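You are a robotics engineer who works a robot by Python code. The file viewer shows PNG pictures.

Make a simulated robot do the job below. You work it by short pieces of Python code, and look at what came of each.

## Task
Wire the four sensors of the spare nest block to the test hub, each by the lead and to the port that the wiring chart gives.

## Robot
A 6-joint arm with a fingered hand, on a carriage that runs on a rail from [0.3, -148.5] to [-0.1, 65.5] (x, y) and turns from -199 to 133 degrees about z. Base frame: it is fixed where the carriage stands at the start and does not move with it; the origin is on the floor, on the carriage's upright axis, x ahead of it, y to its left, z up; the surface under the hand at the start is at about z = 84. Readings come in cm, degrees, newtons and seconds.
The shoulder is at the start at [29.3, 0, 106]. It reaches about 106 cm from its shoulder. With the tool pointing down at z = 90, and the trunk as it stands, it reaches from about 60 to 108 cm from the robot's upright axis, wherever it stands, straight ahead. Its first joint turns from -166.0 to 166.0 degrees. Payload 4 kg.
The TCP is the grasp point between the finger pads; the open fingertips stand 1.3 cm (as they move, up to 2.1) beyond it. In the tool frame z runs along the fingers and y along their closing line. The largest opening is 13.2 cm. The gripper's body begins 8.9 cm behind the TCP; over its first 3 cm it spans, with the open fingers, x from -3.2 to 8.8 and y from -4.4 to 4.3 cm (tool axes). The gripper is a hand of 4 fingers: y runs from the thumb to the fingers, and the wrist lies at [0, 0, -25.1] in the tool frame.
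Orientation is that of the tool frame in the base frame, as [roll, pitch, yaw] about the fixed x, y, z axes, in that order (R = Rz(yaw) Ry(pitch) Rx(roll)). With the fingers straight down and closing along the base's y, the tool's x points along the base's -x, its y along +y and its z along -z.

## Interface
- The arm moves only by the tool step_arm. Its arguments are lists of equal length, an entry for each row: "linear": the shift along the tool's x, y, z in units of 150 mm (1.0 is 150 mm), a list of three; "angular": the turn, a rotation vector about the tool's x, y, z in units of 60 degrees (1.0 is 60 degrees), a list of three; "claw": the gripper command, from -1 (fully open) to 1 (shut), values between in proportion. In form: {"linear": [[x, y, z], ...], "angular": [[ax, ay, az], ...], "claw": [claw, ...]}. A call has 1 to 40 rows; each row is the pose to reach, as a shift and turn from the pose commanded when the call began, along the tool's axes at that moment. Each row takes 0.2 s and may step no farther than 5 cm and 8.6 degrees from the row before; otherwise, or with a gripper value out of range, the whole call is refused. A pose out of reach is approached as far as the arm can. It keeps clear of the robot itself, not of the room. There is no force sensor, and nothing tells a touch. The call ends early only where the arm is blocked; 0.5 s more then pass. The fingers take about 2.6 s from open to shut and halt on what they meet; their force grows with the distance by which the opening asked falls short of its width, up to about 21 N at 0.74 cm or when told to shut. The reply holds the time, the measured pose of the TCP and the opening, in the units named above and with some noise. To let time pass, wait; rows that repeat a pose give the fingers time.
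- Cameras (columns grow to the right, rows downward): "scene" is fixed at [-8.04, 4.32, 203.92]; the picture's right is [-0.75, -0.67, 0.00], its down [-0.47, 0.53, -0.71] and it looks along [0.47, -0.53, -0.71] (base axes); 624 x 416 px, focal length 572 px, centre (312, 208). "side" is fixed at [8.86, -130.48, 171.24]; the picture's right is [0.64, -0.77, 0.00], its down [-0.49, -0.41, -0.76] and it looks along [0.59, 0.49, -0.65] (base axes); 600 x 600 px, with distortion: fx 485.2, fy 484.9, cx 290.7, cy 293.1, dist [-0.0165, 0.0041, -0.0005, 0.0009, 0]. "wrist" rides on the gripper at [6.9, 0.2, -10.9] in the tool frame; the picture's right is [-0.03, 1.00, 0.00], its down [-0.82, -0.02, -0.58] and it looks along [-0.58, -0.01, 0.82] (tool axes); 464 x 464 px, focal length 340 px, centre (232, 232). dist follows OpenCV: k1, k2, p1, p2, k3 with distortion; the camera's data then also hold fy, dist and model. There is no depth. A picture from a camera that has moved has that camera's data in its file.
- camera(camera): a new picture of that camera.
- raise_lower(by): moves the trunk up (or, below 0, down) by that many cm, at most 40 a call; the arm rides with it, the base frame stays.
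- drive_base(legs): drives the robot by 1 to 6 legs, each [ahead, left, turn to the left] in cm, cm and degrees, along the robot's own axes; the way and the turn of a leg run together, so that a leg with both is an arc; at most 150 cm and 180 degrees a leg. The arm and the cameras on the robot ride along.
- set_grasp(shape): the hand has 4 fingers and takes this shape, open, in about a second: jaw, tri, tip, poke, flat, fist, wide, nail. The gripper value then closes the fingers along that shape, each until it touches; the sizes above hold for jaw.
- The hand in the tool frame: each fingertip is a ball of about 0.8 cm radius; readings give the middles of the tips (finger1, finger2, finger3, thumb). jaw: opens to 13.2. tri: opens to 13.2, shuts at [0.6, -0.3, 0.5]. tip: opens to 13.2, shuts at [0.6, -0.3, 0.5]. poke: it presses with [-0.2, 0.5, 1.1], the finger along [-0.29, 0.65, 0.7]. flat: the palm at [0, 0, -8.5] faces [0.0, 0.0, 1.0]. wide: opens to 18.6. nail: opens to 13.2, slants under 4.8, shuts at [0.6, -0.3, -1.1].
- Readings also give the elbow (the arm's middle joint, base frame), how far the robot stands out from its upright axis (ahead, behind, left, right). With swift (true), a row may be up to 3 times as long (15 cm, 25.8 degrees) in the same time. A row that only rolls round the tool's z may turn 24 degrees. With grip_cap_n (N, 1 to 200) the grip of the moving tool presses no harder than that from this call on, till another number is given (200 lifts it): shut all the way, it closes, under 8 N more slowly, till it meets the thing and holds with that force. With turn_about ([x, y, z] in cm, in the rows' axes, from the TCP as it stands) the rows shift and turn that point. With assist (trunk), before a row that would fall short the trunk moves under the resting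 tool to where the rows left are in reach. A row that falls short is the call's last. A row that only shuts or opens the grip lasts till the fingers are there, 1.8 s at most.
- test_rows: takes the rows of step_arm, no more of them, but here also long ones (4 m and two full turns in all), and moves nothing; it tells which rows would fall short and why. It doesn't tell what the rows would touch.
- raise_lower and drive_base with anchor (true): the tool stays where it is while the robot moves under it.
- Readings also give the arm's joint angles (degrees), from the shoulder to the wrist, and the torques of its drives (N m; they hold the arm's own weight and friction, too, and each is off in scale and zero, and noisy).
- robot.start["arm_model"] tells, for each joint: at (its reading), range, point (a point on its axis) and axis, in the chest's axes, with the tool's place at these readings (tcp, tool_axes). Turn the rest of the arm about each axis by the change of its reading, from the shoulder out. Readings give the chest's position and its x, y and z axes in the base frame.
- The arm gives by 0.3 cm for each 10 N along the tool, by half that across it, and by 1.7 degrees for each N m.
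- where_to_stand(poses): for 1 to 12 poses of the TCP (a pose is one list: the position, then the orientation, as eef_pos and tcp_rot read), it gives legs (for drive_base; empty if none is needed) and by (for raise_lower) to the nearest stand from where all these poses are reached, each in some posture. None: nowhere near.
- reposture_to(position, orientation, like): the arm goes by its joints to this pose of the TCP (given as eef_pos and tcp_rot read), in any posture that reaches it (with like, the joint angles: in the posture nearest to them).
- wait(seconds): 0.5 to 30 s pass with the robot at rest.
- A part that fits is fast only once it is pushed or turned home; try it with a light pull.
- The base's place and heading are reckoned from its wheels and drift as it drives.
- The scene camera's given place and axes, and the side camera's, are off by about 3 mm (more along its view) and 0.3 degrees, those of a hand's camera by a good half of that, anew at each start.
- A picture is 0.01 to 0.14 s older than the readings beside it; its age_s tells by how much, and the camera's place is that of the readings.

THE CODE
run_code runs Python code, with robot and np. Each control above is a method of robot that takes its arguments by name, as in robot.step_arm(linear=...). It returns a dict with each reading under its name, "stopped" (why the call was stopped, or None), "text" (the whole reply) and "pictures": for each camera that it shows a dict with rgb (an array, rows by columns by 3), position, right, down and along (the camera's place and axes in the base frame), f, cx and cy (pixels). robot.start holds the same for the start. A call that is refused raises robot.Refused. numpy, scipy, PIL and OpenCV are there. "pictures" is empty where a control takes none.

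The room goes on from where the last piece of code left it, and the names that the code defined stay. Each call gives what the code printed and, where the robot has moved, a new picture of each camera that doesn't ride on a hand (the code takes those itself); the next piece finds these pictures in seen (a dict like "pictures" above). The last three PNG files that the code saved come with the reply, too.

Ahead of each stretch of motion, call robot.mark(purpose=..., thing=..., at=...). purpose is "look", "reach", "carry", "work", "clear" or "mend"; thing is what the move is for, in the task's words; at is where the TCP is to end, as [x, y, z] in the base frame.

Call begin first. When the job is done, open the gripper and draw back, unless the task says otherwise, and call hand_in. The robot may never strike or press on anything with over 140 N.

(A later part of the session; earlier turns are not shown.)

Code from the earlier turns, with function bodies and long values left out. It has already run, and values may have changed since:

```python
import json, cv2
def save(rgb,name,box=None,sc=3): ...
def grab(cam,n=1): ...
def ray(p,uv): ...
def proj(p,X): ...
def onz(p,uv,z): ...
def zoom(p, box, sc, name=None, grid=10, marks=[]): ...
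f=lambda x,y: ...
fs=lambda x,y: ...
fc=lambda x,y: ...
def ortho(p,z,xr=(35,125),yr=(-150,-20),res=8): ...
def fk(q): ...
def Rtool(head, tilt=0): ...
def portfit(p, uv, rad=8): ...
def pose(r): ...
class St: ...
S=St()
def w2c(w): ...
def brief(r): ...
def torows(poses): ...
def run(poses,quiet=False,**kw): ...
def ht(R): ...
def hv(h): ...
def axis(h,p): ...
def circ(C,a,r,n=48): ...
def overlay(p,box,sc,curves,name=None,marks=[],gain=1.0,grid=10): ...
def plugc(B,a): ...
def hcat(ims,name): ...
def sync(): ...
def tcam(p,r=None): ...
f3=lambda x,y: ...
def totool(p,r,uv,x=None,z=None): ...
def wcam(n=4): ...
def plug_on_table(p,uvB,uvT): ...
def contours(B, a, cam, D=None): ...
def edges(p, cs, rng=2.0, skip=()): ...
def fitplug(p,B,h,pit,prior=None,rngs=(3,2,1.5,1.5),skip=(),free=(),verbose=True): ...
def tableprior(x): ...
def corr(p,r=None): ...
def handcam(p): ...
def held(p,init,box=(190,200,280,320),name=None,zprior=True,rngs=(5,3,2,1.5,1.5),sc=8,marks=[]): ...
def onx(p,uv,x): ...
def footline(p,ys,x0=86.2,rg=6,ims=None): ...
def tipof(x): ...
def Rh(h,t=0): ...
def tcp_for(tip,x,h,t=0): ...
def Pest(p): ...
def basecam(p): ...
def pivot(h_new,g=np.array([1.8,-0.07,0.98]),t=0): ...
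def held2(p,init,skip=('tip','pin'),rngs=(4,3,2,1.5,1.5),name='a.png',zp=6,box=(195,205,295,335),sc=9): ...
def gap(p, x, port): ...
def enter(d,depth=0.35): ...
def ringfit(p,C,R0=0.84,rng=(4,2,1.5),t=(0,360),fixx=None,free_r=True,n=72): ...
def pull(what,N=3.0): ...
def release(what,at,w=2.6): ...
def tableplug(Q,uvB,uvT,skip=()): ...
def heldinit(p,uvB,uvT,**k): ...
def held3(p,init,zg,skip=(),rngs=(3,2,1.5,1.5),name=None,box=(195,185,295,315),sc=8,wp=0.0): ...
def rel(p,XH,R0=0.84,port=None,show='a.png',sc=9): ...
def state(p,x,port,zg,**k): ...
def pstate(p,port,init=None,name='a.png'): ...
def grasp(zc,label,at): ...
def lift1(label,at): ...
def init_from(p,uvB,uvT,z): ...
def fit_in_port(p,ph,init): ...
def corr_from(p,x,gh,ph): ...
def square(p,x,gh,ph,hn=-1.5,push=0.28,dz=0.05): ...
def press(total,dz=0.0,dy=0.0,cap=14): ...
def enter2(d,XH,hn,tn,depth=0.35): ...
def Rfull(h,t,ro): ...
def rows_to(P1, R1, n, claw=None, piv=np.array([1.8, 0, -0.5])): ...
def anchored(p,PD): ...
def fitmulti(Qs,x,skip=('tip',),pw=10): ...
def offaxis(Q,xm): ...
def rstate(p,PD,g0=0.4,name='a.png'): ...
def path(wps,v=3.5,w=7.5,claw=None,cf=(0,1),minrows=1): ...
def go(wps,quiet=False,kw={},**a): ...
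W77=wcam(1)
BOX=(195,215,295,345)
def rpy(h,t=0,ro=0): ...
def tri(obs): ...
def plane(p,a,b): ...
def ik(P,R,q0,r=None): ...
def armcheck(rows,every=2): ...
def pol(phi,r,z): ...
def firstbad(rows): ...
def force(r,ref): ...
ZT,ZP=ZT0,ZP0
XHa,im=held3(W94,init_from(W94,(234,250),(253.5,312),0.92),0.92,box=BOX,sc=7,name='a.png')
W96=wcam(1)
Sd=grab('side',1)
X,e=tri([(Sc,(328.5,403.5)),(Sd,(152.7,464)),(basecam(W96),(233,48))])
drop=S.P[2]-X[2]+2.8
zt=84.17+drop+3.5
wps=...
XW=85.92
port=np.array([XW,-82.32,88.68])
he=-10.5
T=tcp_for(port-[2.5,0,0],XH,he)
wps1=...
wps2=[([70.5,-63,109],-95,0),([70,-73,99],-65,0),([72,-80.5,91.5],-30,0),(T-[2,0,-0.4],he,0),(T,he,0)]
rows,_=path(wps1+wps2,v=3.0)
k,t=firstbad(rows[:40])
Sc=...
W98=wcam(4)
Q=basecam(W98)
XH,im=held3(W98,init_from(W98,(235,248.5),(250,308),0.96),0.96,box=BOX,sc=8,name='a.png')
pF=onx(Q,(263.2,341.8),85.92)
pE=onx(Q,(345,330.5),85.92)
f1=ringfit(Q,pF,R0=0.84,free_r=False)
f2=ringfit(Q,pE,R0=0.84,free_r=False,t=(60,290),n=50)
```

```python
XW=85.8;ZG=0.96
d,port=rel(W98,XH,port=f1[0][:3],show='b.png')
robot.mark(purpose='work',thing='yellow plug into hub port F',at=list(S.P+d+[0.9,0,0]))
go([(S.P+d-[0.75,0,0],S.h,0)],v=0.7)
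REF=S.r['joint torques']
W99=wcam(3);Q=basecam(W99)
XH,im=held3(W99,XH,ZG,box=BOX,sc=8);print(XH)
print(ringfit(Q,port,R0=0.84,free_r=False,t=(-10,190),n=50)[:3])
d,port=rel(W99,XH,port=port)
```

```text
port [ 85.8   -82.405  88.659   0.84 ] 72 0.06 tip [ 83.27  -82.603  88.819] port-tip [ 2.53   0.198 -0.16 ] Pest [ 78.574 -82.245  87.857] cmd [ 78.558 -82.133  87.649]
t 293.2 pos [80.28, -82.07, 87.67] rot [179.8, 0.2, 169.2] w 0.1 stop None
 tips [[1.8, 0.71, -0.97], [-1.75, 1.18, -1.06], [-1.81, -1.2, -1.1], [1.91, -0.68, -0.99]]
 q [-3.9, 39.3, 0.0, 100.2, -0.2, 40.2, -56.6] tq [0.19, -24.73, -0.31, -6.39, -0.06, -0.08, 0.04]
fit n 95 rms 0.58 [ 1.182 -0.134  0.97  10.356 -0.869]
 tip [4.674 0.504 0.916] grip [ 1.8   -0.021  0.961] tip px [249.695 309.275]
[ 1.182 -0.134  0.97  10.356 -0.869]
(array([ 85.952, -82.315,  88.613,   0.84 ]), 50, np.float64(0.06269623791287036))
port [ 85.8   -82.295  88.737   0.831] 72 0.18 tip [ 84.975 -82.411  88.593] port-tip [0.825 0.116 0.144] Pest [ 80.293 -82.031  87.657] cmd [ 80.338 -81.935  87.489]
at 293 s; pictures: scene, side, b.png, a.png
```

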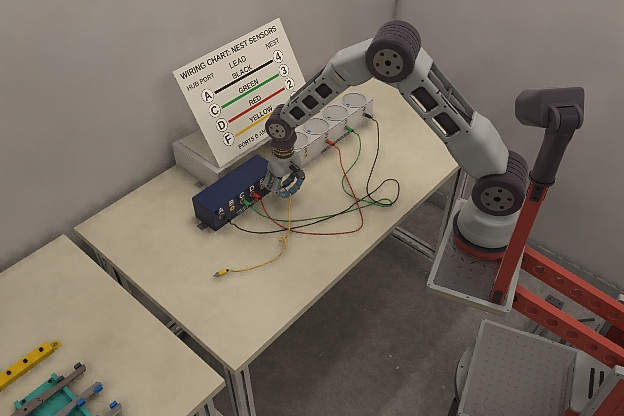

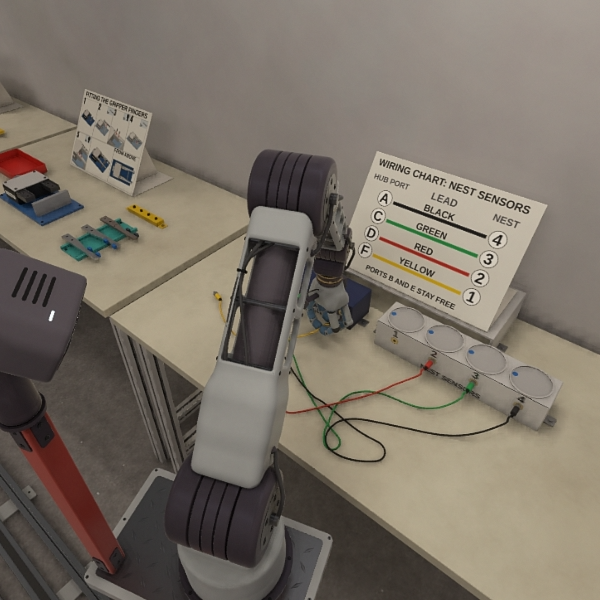

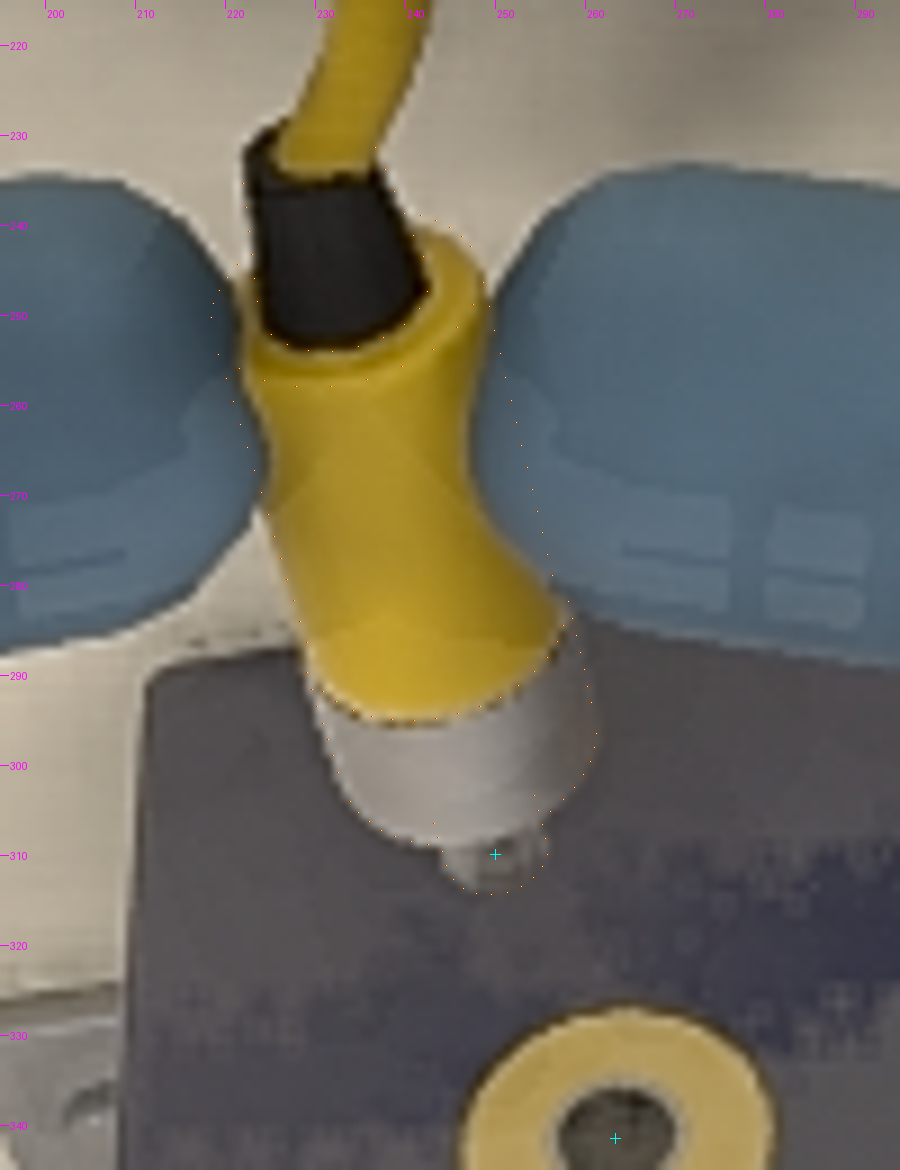

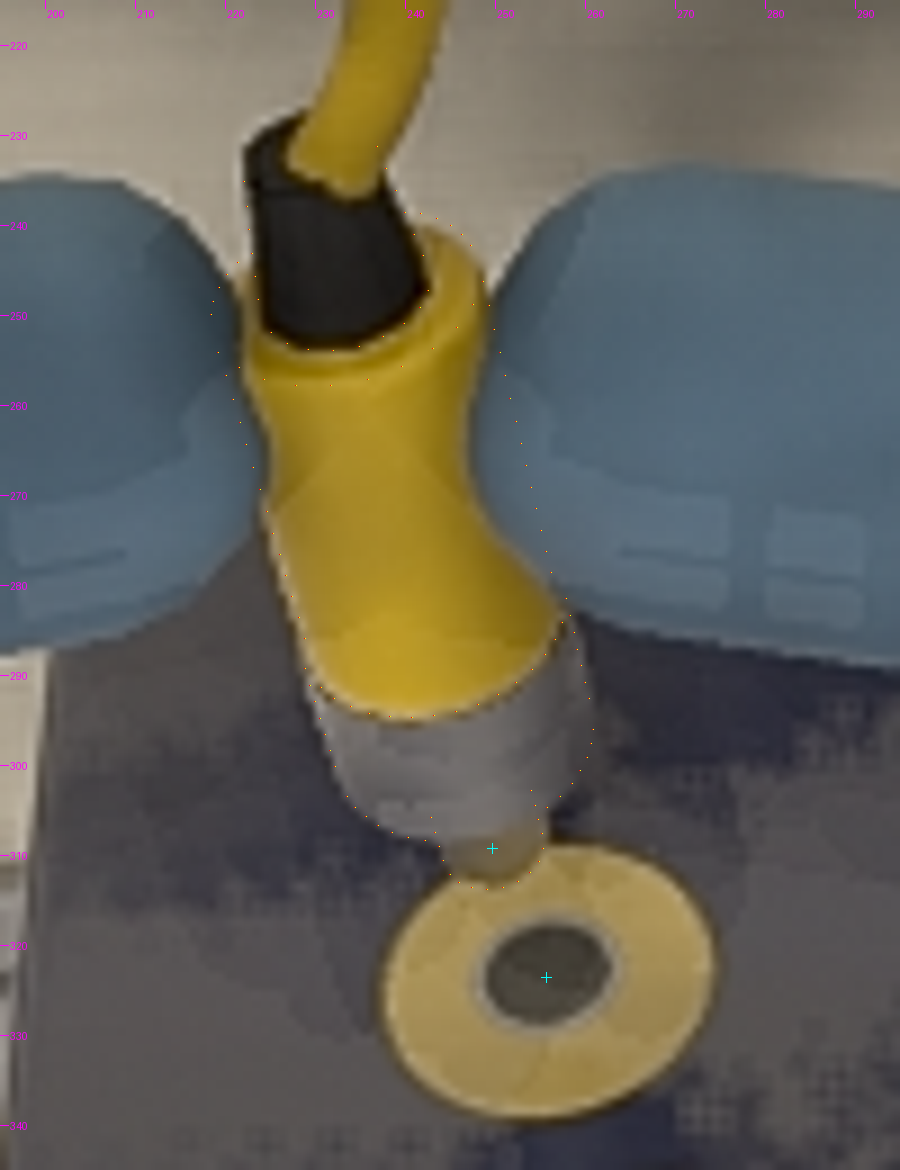

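```python
f=ringfit(Q,port,R0=0.84,free_r=False,t=(-75,220),n=64);print(f[:3])
tipb=Pest(W99)+Q['M']@tipof(XH);print(tipb,f[0][:3]-tipb)
XW=round((f[0][0]+85.83)/2,2)
f=ringfit(Q,port,R0=0.84,fixx=XW,t=(-75,220),n=64);print(XW,f[:3]);port=f[0][:3];d=port-tipb;d[2]+=0.01;print(d)
enter(d,0.35)
W100=wcam(3)
x,g,gh,ph=pstate(W100,port,(0.6,XH[3],0));print(x,g,gh,corr_from(W100,x,gh,ph))
```

```text
(array([ 85.903, -82.309,  88.649,   0.84 ]), 64, np.float64(0.0673268443288065))
[ 84.975 -82.411  88.593] [0.929 0.103 0.056]
85.87 (array([ 85.87 , -82.304,  88.677,   0.838]), 64, np.float64(0.06732684433094081))
[0.895 0.107 0.094]
t 296.1 pos [81.36, -81.85, 87.89] rot [180.0, 0.5, 169.3] w 0.1 stop None
 tips [[1.8, 0.71, -0.97], [-1.83, 1.1, -1.08], [-1.81, -1.2, -1.1], [1.91, -0.68, -0.99]]
 q [-3.7, 40.2, 0.0, 97.9, -0.2, 41.5, -56.8] tq [1.46, -25.34, -0.3, -7.77, -0.2, -0.91, -0.01]
port in hand [4.474 0.386 0.89 ] 40 0.12
 fit [ 1.063 -0.142  1.009  8.746 -2.023] gap 0.69 grip [ 1.8   -0.029  0.983]
 axis [ 0.999 -0.034 -0.028] F [ 3.699  0.007 -0.535] Pest [ 81.408 -81.839  87.865] cmd [ 81.583 -81.828  87.583]
[ 1.063 -0.142  1.009  8.746 -2.023] 0.6937197891944447 [ 1.8   -0.029  0.983] [ 0.    -0.089 -0.074]
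at 296 s; pictures: scene, side, a.png
```

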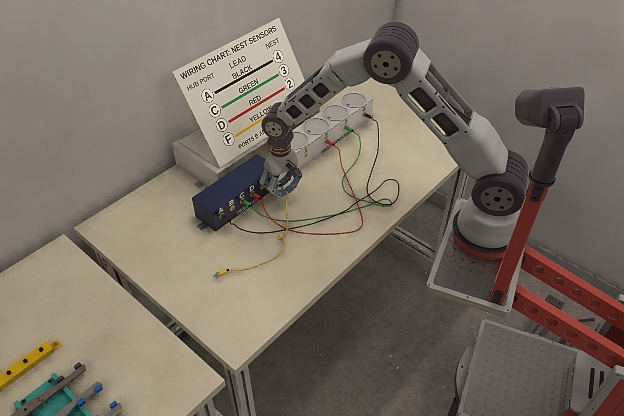

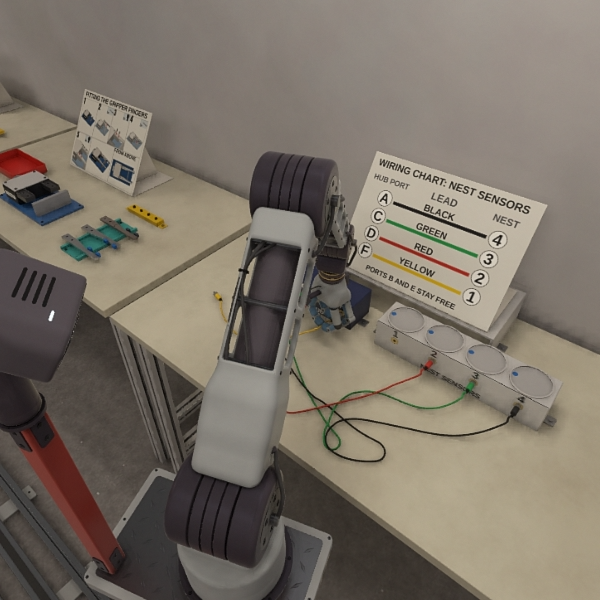

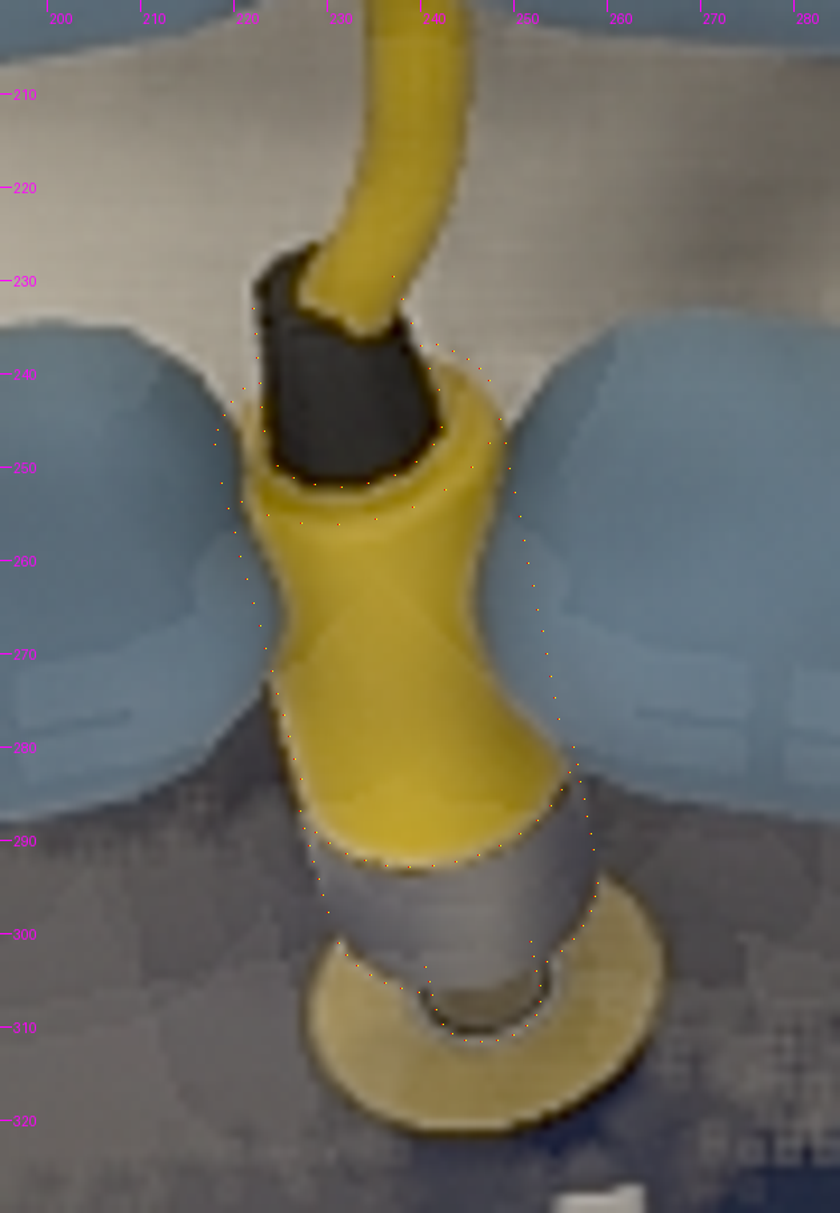

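```python
square(W100,x,gh,ph,hn=-2.5,push=0.22,dz=0.0)
W101=wcam(3)
x,g,gh,ph=pstate(W101,port,(0.5,3,0));print(x,g,gh,corr_from(W101,x,gh,ph))
```

```text
cor [ 0.    -0.089 -0.074]
t 297.4 pos [81.6, -82.19, 87.75] rot [-180.0, 0.4, 177.1] w 0.1 stop None
 tips [[1.8, 0.71, -0.97], [-1.83, 1.1, -1.08], [-1.81, -1.2, -1.1], [1.91, -0.68, -0.99]]
 q [-3.3, 40.4, 0.0, 97.7, -0.2, 41.7, -65.1] tq [1.58, -24.69, -0.06, -8.77, -0.25, -1.36, -0.06]
port in hand [4.256 0.084 0.966] 40 0.12
 fit [ 0.939 -0.116  1.024  3.437 -1.026] gap 0.56 grip [ 1.8   -0.064  1.009]
 axis [ 1.     0.01  -0.013] F [ 5.704  0.529 -1.614] Pest [ 81.62  -82.225  87.839] cmd [ 81.771 -82.166  87.509]
[ 0.939 -0.116  1.024  3.437 -1.026] 0.5641513808131506 [ 1.8   -0.064  1.009] [ 0.     0.027 -0.03 ]
at 297 s; pictures: scene, side, a.png
```

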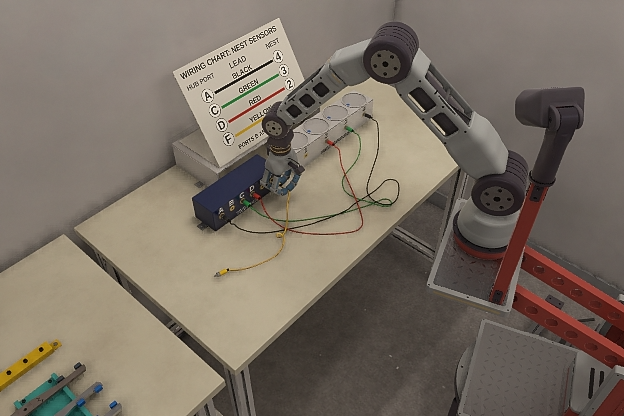

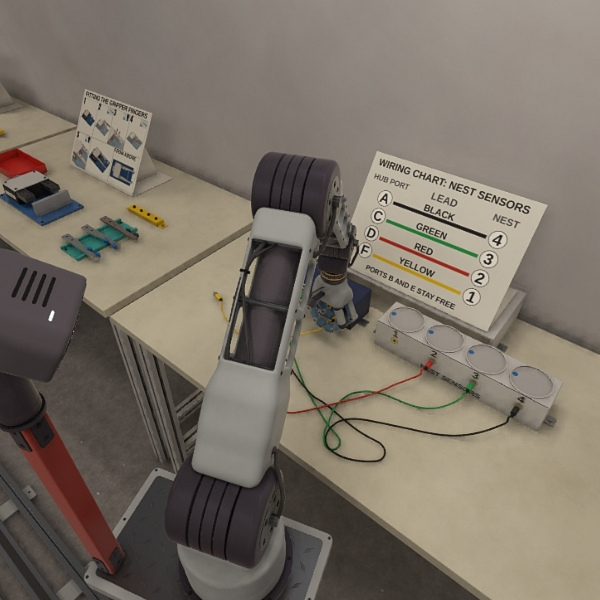

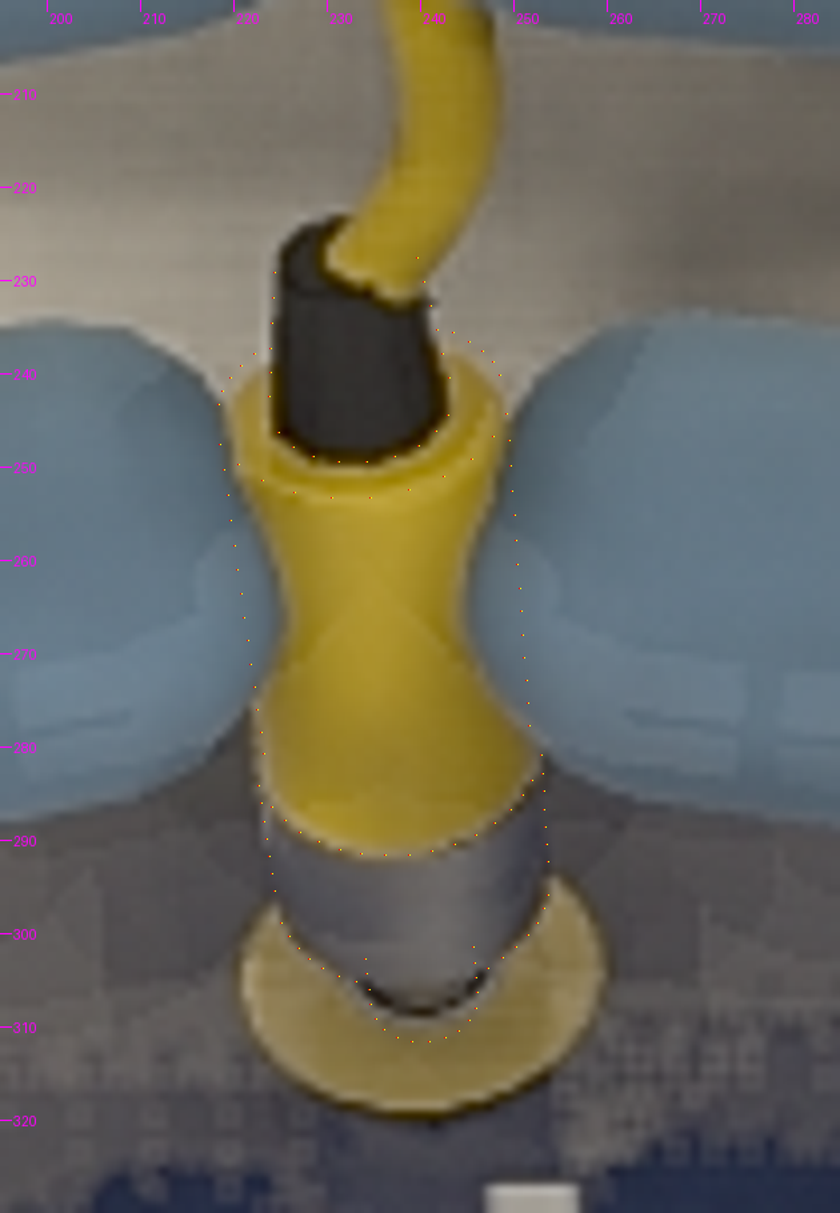

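```python
press(1.08,dz=0.02,dy=0.03)
W102=wcam(3)
x,g,gh,ph=pstate(W102,port,(0.1,2.5,0));print(x,g,gh,corr_from(W102,x,gh,ph))
```

```text
t 299.3 pos [82.17, -82.16, 87.74] rot [-179.9, 0.2, 177.3] w 0.06 stop None
 tips [[1.81, 0.54, -1.1], [-1.81, 1.13, -1.14], [-1.77, -1.1, -1.19], [1.87, -0.6, -1.14]]
 q [-3.1, 41.2, 0.0, 96.1, -0.2, 42.7, -65.4] tq [2.92, -26.97, -0.19, -13.28, -0.82, -3.44, 0.07]
port in hand [ 3.69  -0.017  0.962] 40 0.08
 fit [ 0.948 -0.094  0.978  1.907 -0.503] gap -0.02 grip [ 1.8   -0.065  0.97 ]
 axis [ 1.    -0.013 -0.007] F [14.722  0.917 -0.508] Pest [ 82.186 -82.152  87.702] cmd [ 82.851 -82.136  87.529]
[ 0.948 -0.094  0.978  1.907 -0.503] -0.016591189530533956 [ 1.8   -0.065  0.97 ] [ 0.    -0.039 -0.004]
at 299 s; pictures: scene, side, a.png
```

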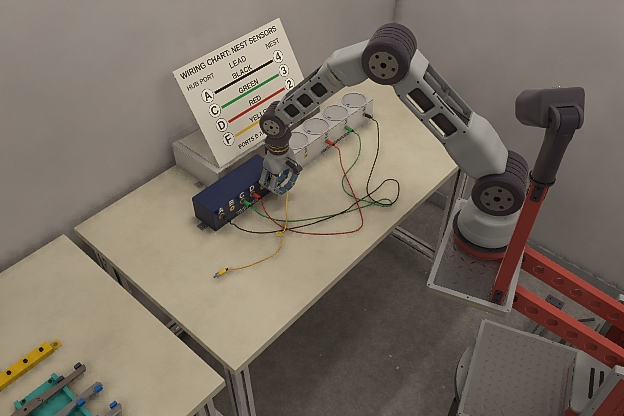

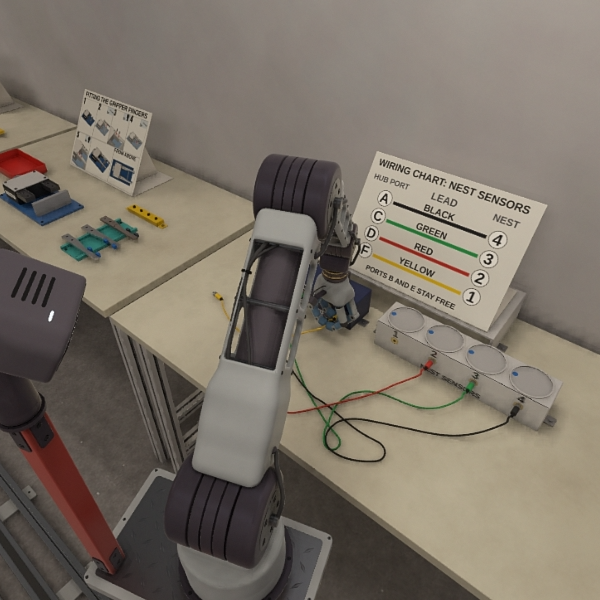

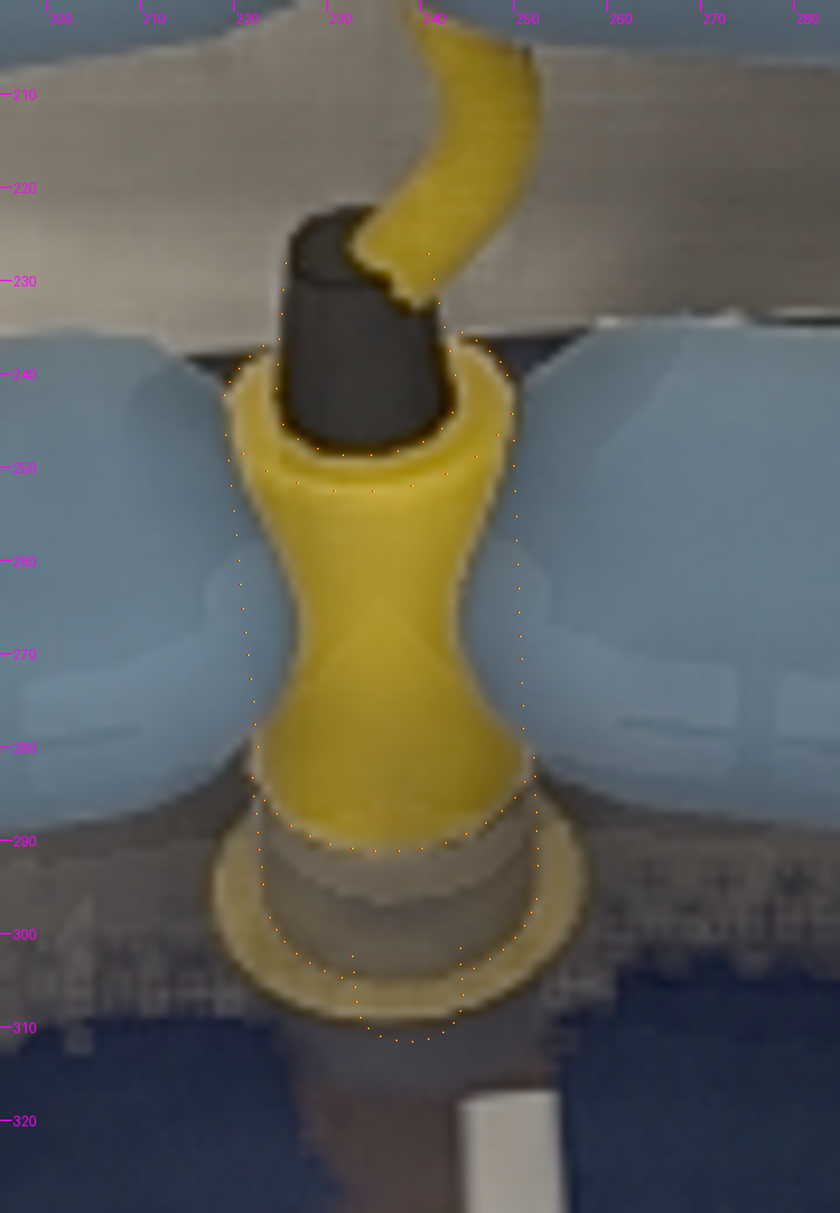

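```python
pull('yellow plug in hub port F',N=6)
W103=wcam(3);x,g,gh,ph=pstate(W103,port,(0.0,2.5,0))
Sc=grab('scene',3);Sd=grab('side',3)
hcat([ortho(Sc,ZP,xr=(60,84),yr=(-68,-42),res=26),ortho(Sd,ZP,xr=(60,84),yr=(-68,-42),res=26)],'b.png')
```

```text
t 300.2 pos [82.11, -82.25, 87.92] rot [179.9, 0.3, 177.3] w 0.06 stop None
 tips [[1.81, 0.54, -1.1], [-1.81, 1.07, -1.13], [-1.77, -1.1, -1.19], [1.87, -0.6, -1.14]]
 q [-3.1, 40.7, 0.0, 96.8, -0.2, 42.1, -65.5] tq [0.64, -24.61, -0.33, -5.11, 0.18, 1.12, 0.0]
port in hand [3.727 0.085 0.916] 40 0.15
 fit [ 0.998 -0.065  1.065  3.038 -3.359] gap -0.02 grip [ 1.8   -0.022  1.018]
 axis [ 0.998  0.007 -0.055] F [-4.82  -1.346  2.306] Pest [ 82.147 -82.223  87.928] cmd [ 82.081 -82.136  87.529]
at 300 s; pictures: scene, side, a.png, b.png
```

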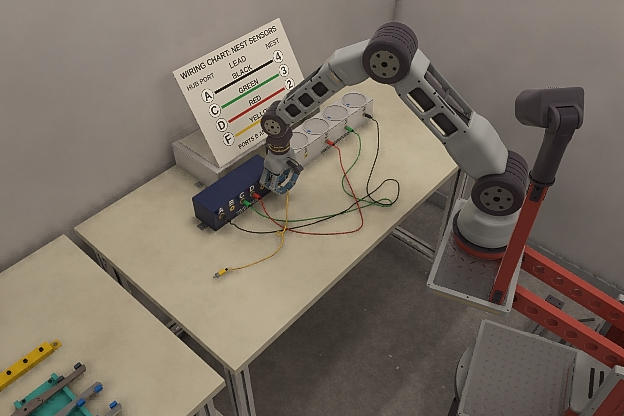

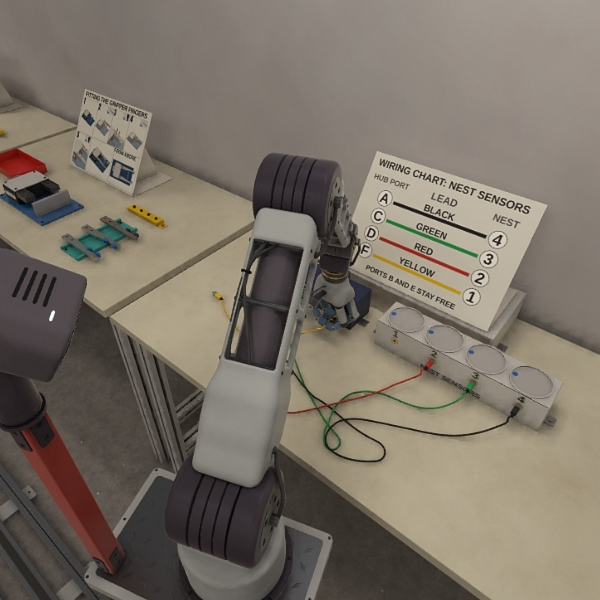

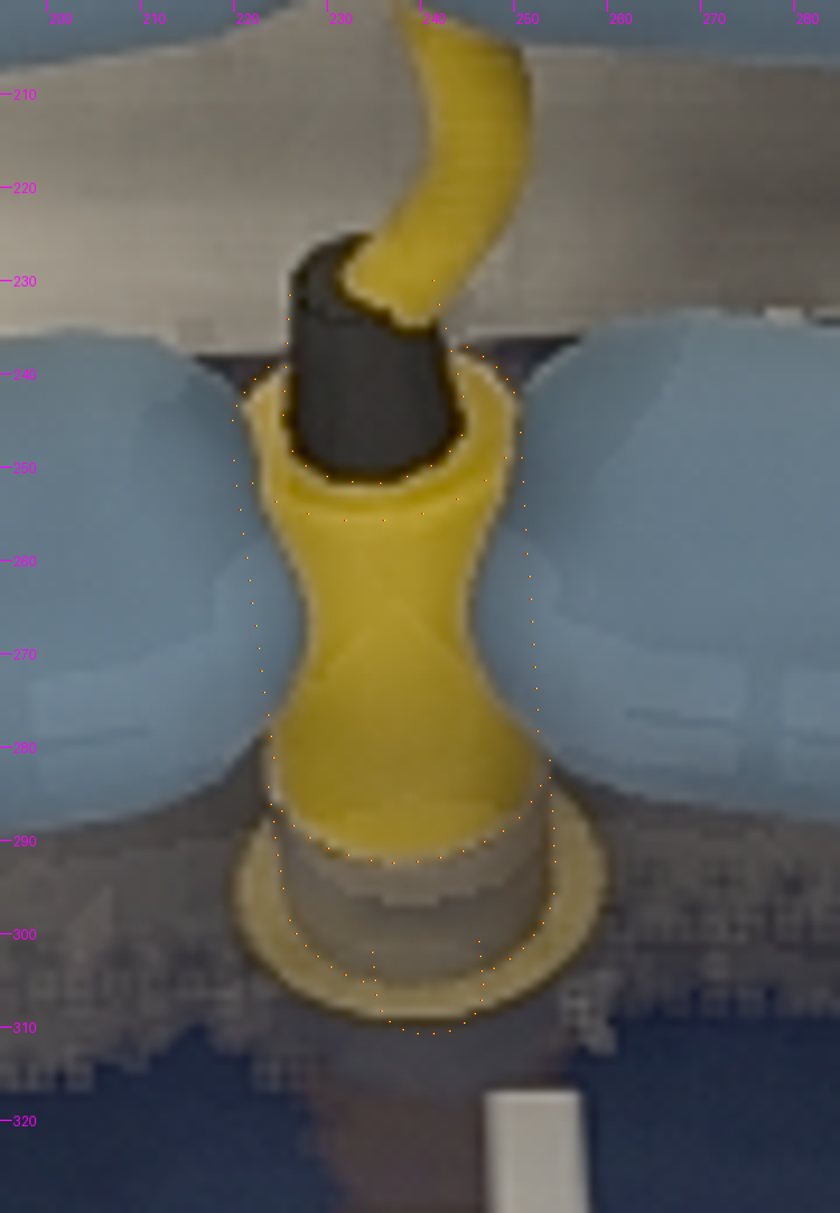

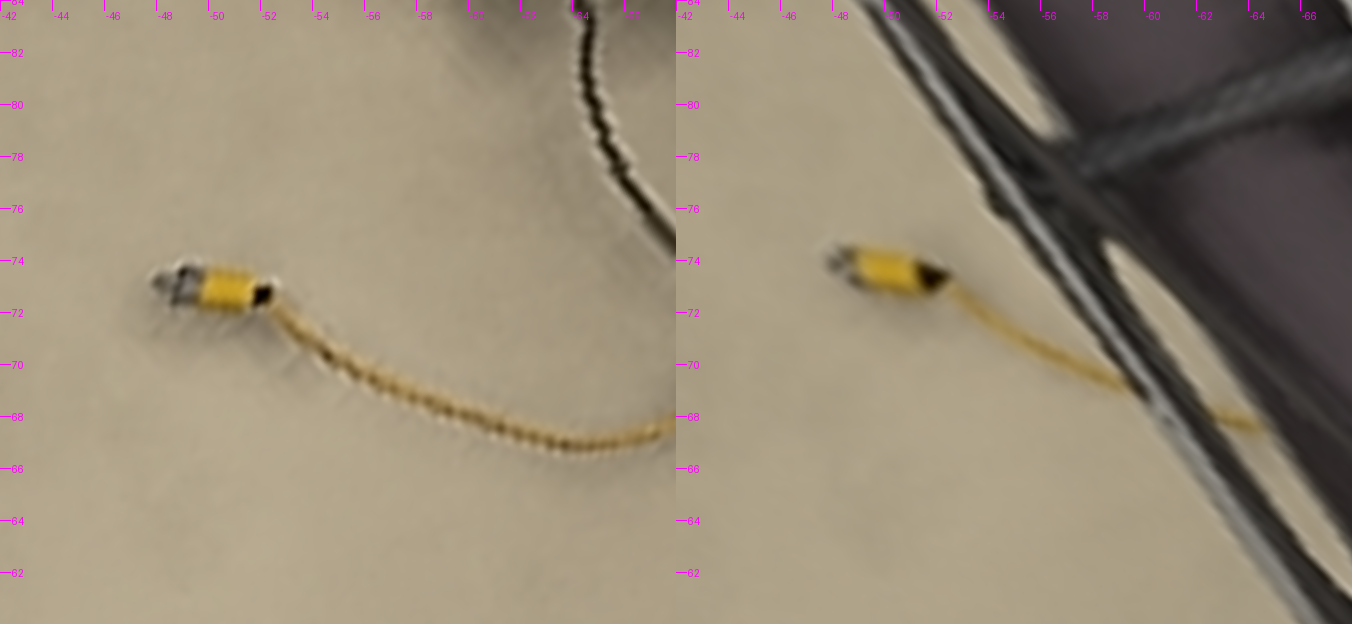

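```python
B=np.array([73.3,-51.3,ZP]);h=82;hg=h-2;T=B+0.8*hv(h)-1.8*hv(hg)
release('yellow plug in hub port F',[79,-80,94])
p=S.P.copy()
robot.mark(purpose='reach',thing='free plug of the yellow lead',at=[T[0],T[1],83.7])
go([(p+[-0.3,0,2.8],S.h,0),(p+[-3.5,2,7],3,0),([75,-66,96],40,0),([T[0],T[1],90.3],hg,0)],v=3.3,claw=w2c(4),cf=(.4,1))
W104=wcam(2);Q=basecam(W104)
zoom(W104,(0,0,464,464),2,'a.png',grid=50);zoom(W104,(200,120,290,240),8,'b.png',grid=10)
```

```text
t 304.7 pos [73.2, -52.17, 90.13] rot [-179.7, -0.3, -100.2] w 3.82 stop None
 tips [[1.78, 2.73, -0.98], [-1.71, 2.82, -0.99], [-1.81, -2.74, -1.13], [1.96, -2.76, -0.93]]
 q [-29.9, 51.2, 0.0, 71.1, -0.5, 57.8, -121.0] tq [0.64, -29.4, -0.11, -7.55, 0.06, -0.1, 0.04]
at 305 s; pictures: scene, side, a.png, b.png
```

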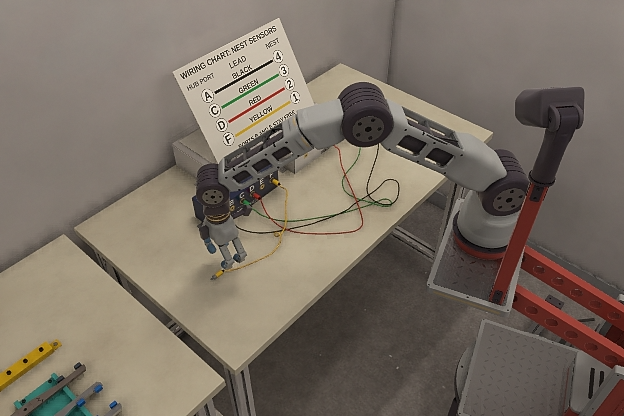

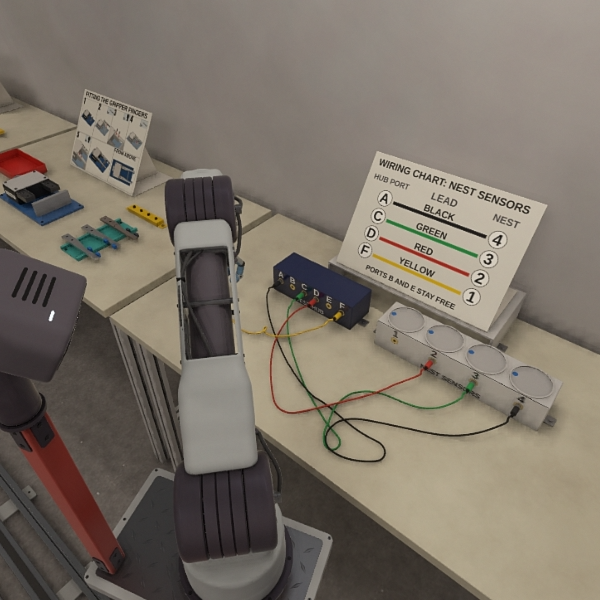

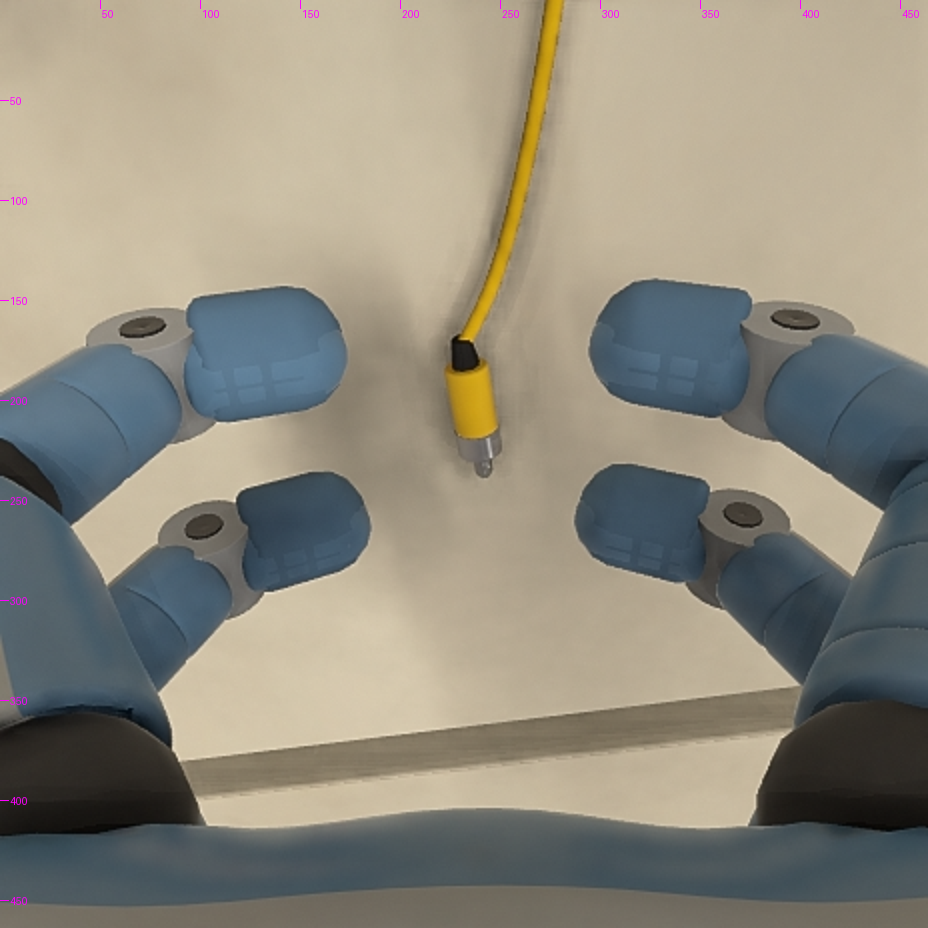

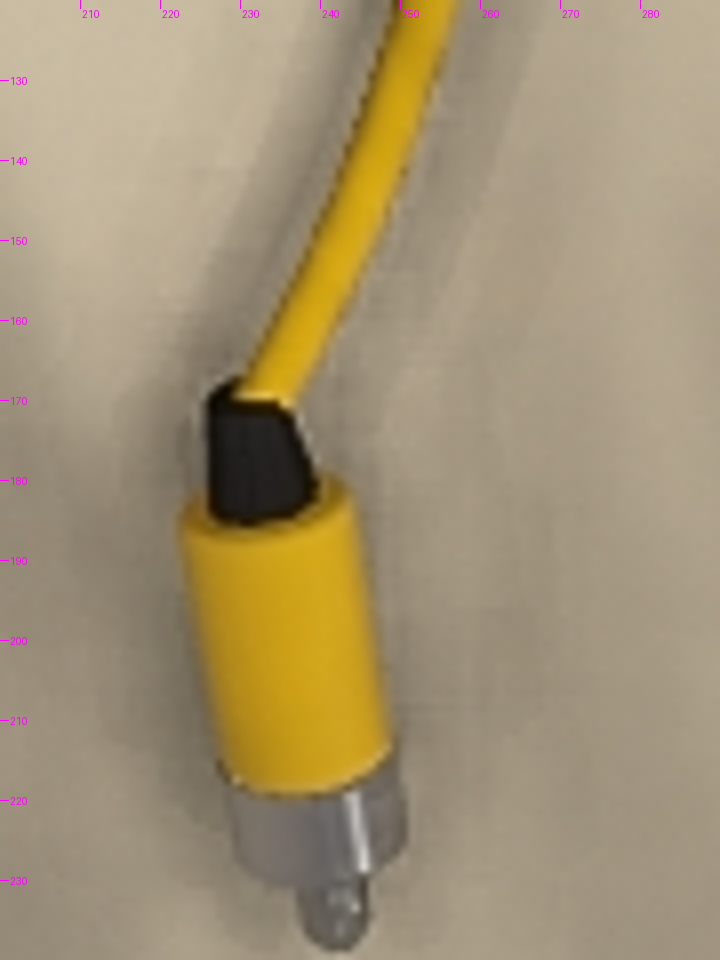

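```python
W105=wcam(2);Q=basecam(W105)
tp=W104['rgb'][165:240,218:255].astype(np.float32);mt=cv2.matchTemplate(W105['rgb'].astype(np.float32),tp,cv2.TM_SQDIFF);_,_,ml,_=cv2.minMaxLoc(mt)
du=np.array(ml)-[218,165];print('shift px',du)
B=onz(Q,np.array([233.2,182.8])+du,ZP);Tt=onz(Q,np.array([242.3,236.5])+du,ZP);h=np.degrees(np.arctan2(*(Tt-B)[1::-1]))
off=S.P-Pest(W105);print(B,Tt,h,np.linalg.norm(Tt-B),off)
hg=h-1;T=B+0.85*hv(h)-1.8*hv(hg)+off*[1,1,0]*0.7
if np.abs(du).max()<15:
    go([([T[0],T[1],87.7],hg,0),([T[0],T[1],85.85],hg,0)],v=2,claw=w2c(2.8),minrows=5,cf=(0,.8))
W106=wcam(2);Q=basecam(W106);REF=S.r['joint torques'];print(Pest(W106),S.P)
hcat([zoom(W106,(170,170,310,330),5,grid=10),zoom(W77,(170,170,310,330),5,grid=10)],'a.png')
```

```text
shift px [0 0]
[ 73.626 -50.631  84.78 ] [ 73.807 -47.033  84.78 ] 87.1189048946361 3.6020615465523553 [-0.081 -0.064  0.197]
t 306.1 pos [73.57, -51.55, 85.71] rot [-179.5, -0.2, -94.0] w 2.76 stop None
 tips [[1.83, 2.0, -1.08], [-1.82, 2.16, -1.12], [-1.8, -2.08, -1.09], [1.96, -2.22, -1.09]]
 q [-30.0, 55.3, 0.0, 70.0, -0.5, 54.5, -127.0] tq [0.5, -30.05, -0.52, -7.59, -0.03, -0.14, 0.04]
[ 73.641 -51.576  85.724] [ 73.49  -51.623  85.85 ]
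at 306 s; pictures: scene, side, a.png
```

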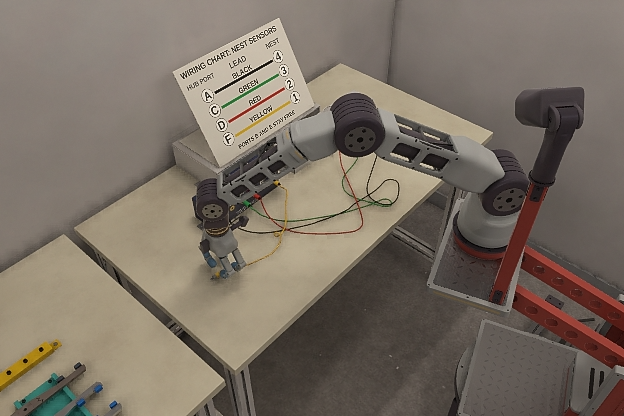

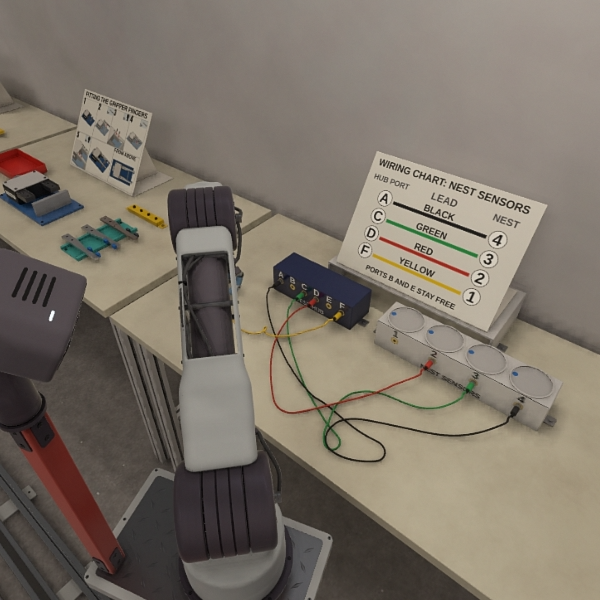

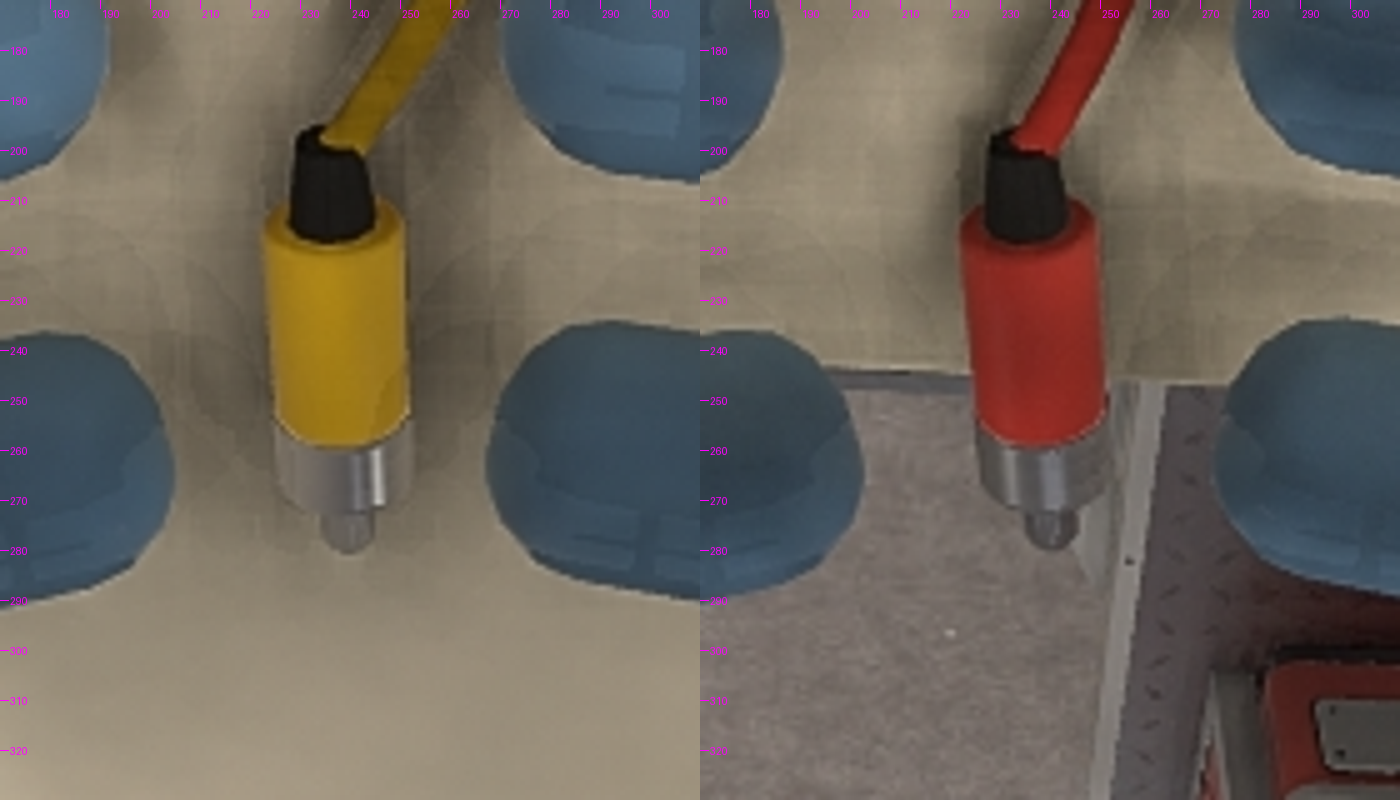

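```python
Wg,zg=grasp(83.68,'',None);print(zg)
W107=lift1('free plug of the yellow lead to nest 1',[80.2,-97.7,87.7])
hcat([zoom(Wg,BOX,6),zoom(W107,BOX,6)],'a.png')
```

```text
down [73.63, -51.59, 83.62] [ 0.655 -0.027 -2.61 ] [[1.88, 2.16, -1.14], [-1.82, 2.23, -1.16], [-1.79, -2.21, -1.08], [1.96, -2.22, -1.09]]
t 308.7 pos [73.66, -51.61, 83.67] rot [-179.5, -0.2, -94.0] w 0.46 stop None
 tips [[1.78, 0.73, -0.96], [-1.89, 1.45, -1.09], [-1.8, -1.39, -1.16], [1.96, -0.73, -1.07]]
 q [-29.9, 56.8, 0.0, 70.3, -0.5, 52.8, -127.0] tq [0.48, -27.33, -0.26, -6.42, -0.11, -0.07, 0.02]
[ 0.072 -0.129 -3.645] [ 73.626 -51.656  83.704]
1.0760755184258812
t 309.8 pos [73.71, -51.65, 85.04] rot [-179.5, -0.2, -94.0] w 0.35 stop None
 tips [[1.78, 0.6, -0.92], [-1.75, 1.27, -1.12], [-1.74, -1.32, -1.28], [1.82, -0.87, -1.01]]
 q [-29.9, 55.6, 0.0, 70.4, -0.5, 53.8, -127.0] tq [-0.09, -29.23, -0.5, -7.77, 0.0, 0.05, -0.04]
at 310 s; pictures: scene, side, a.png
```

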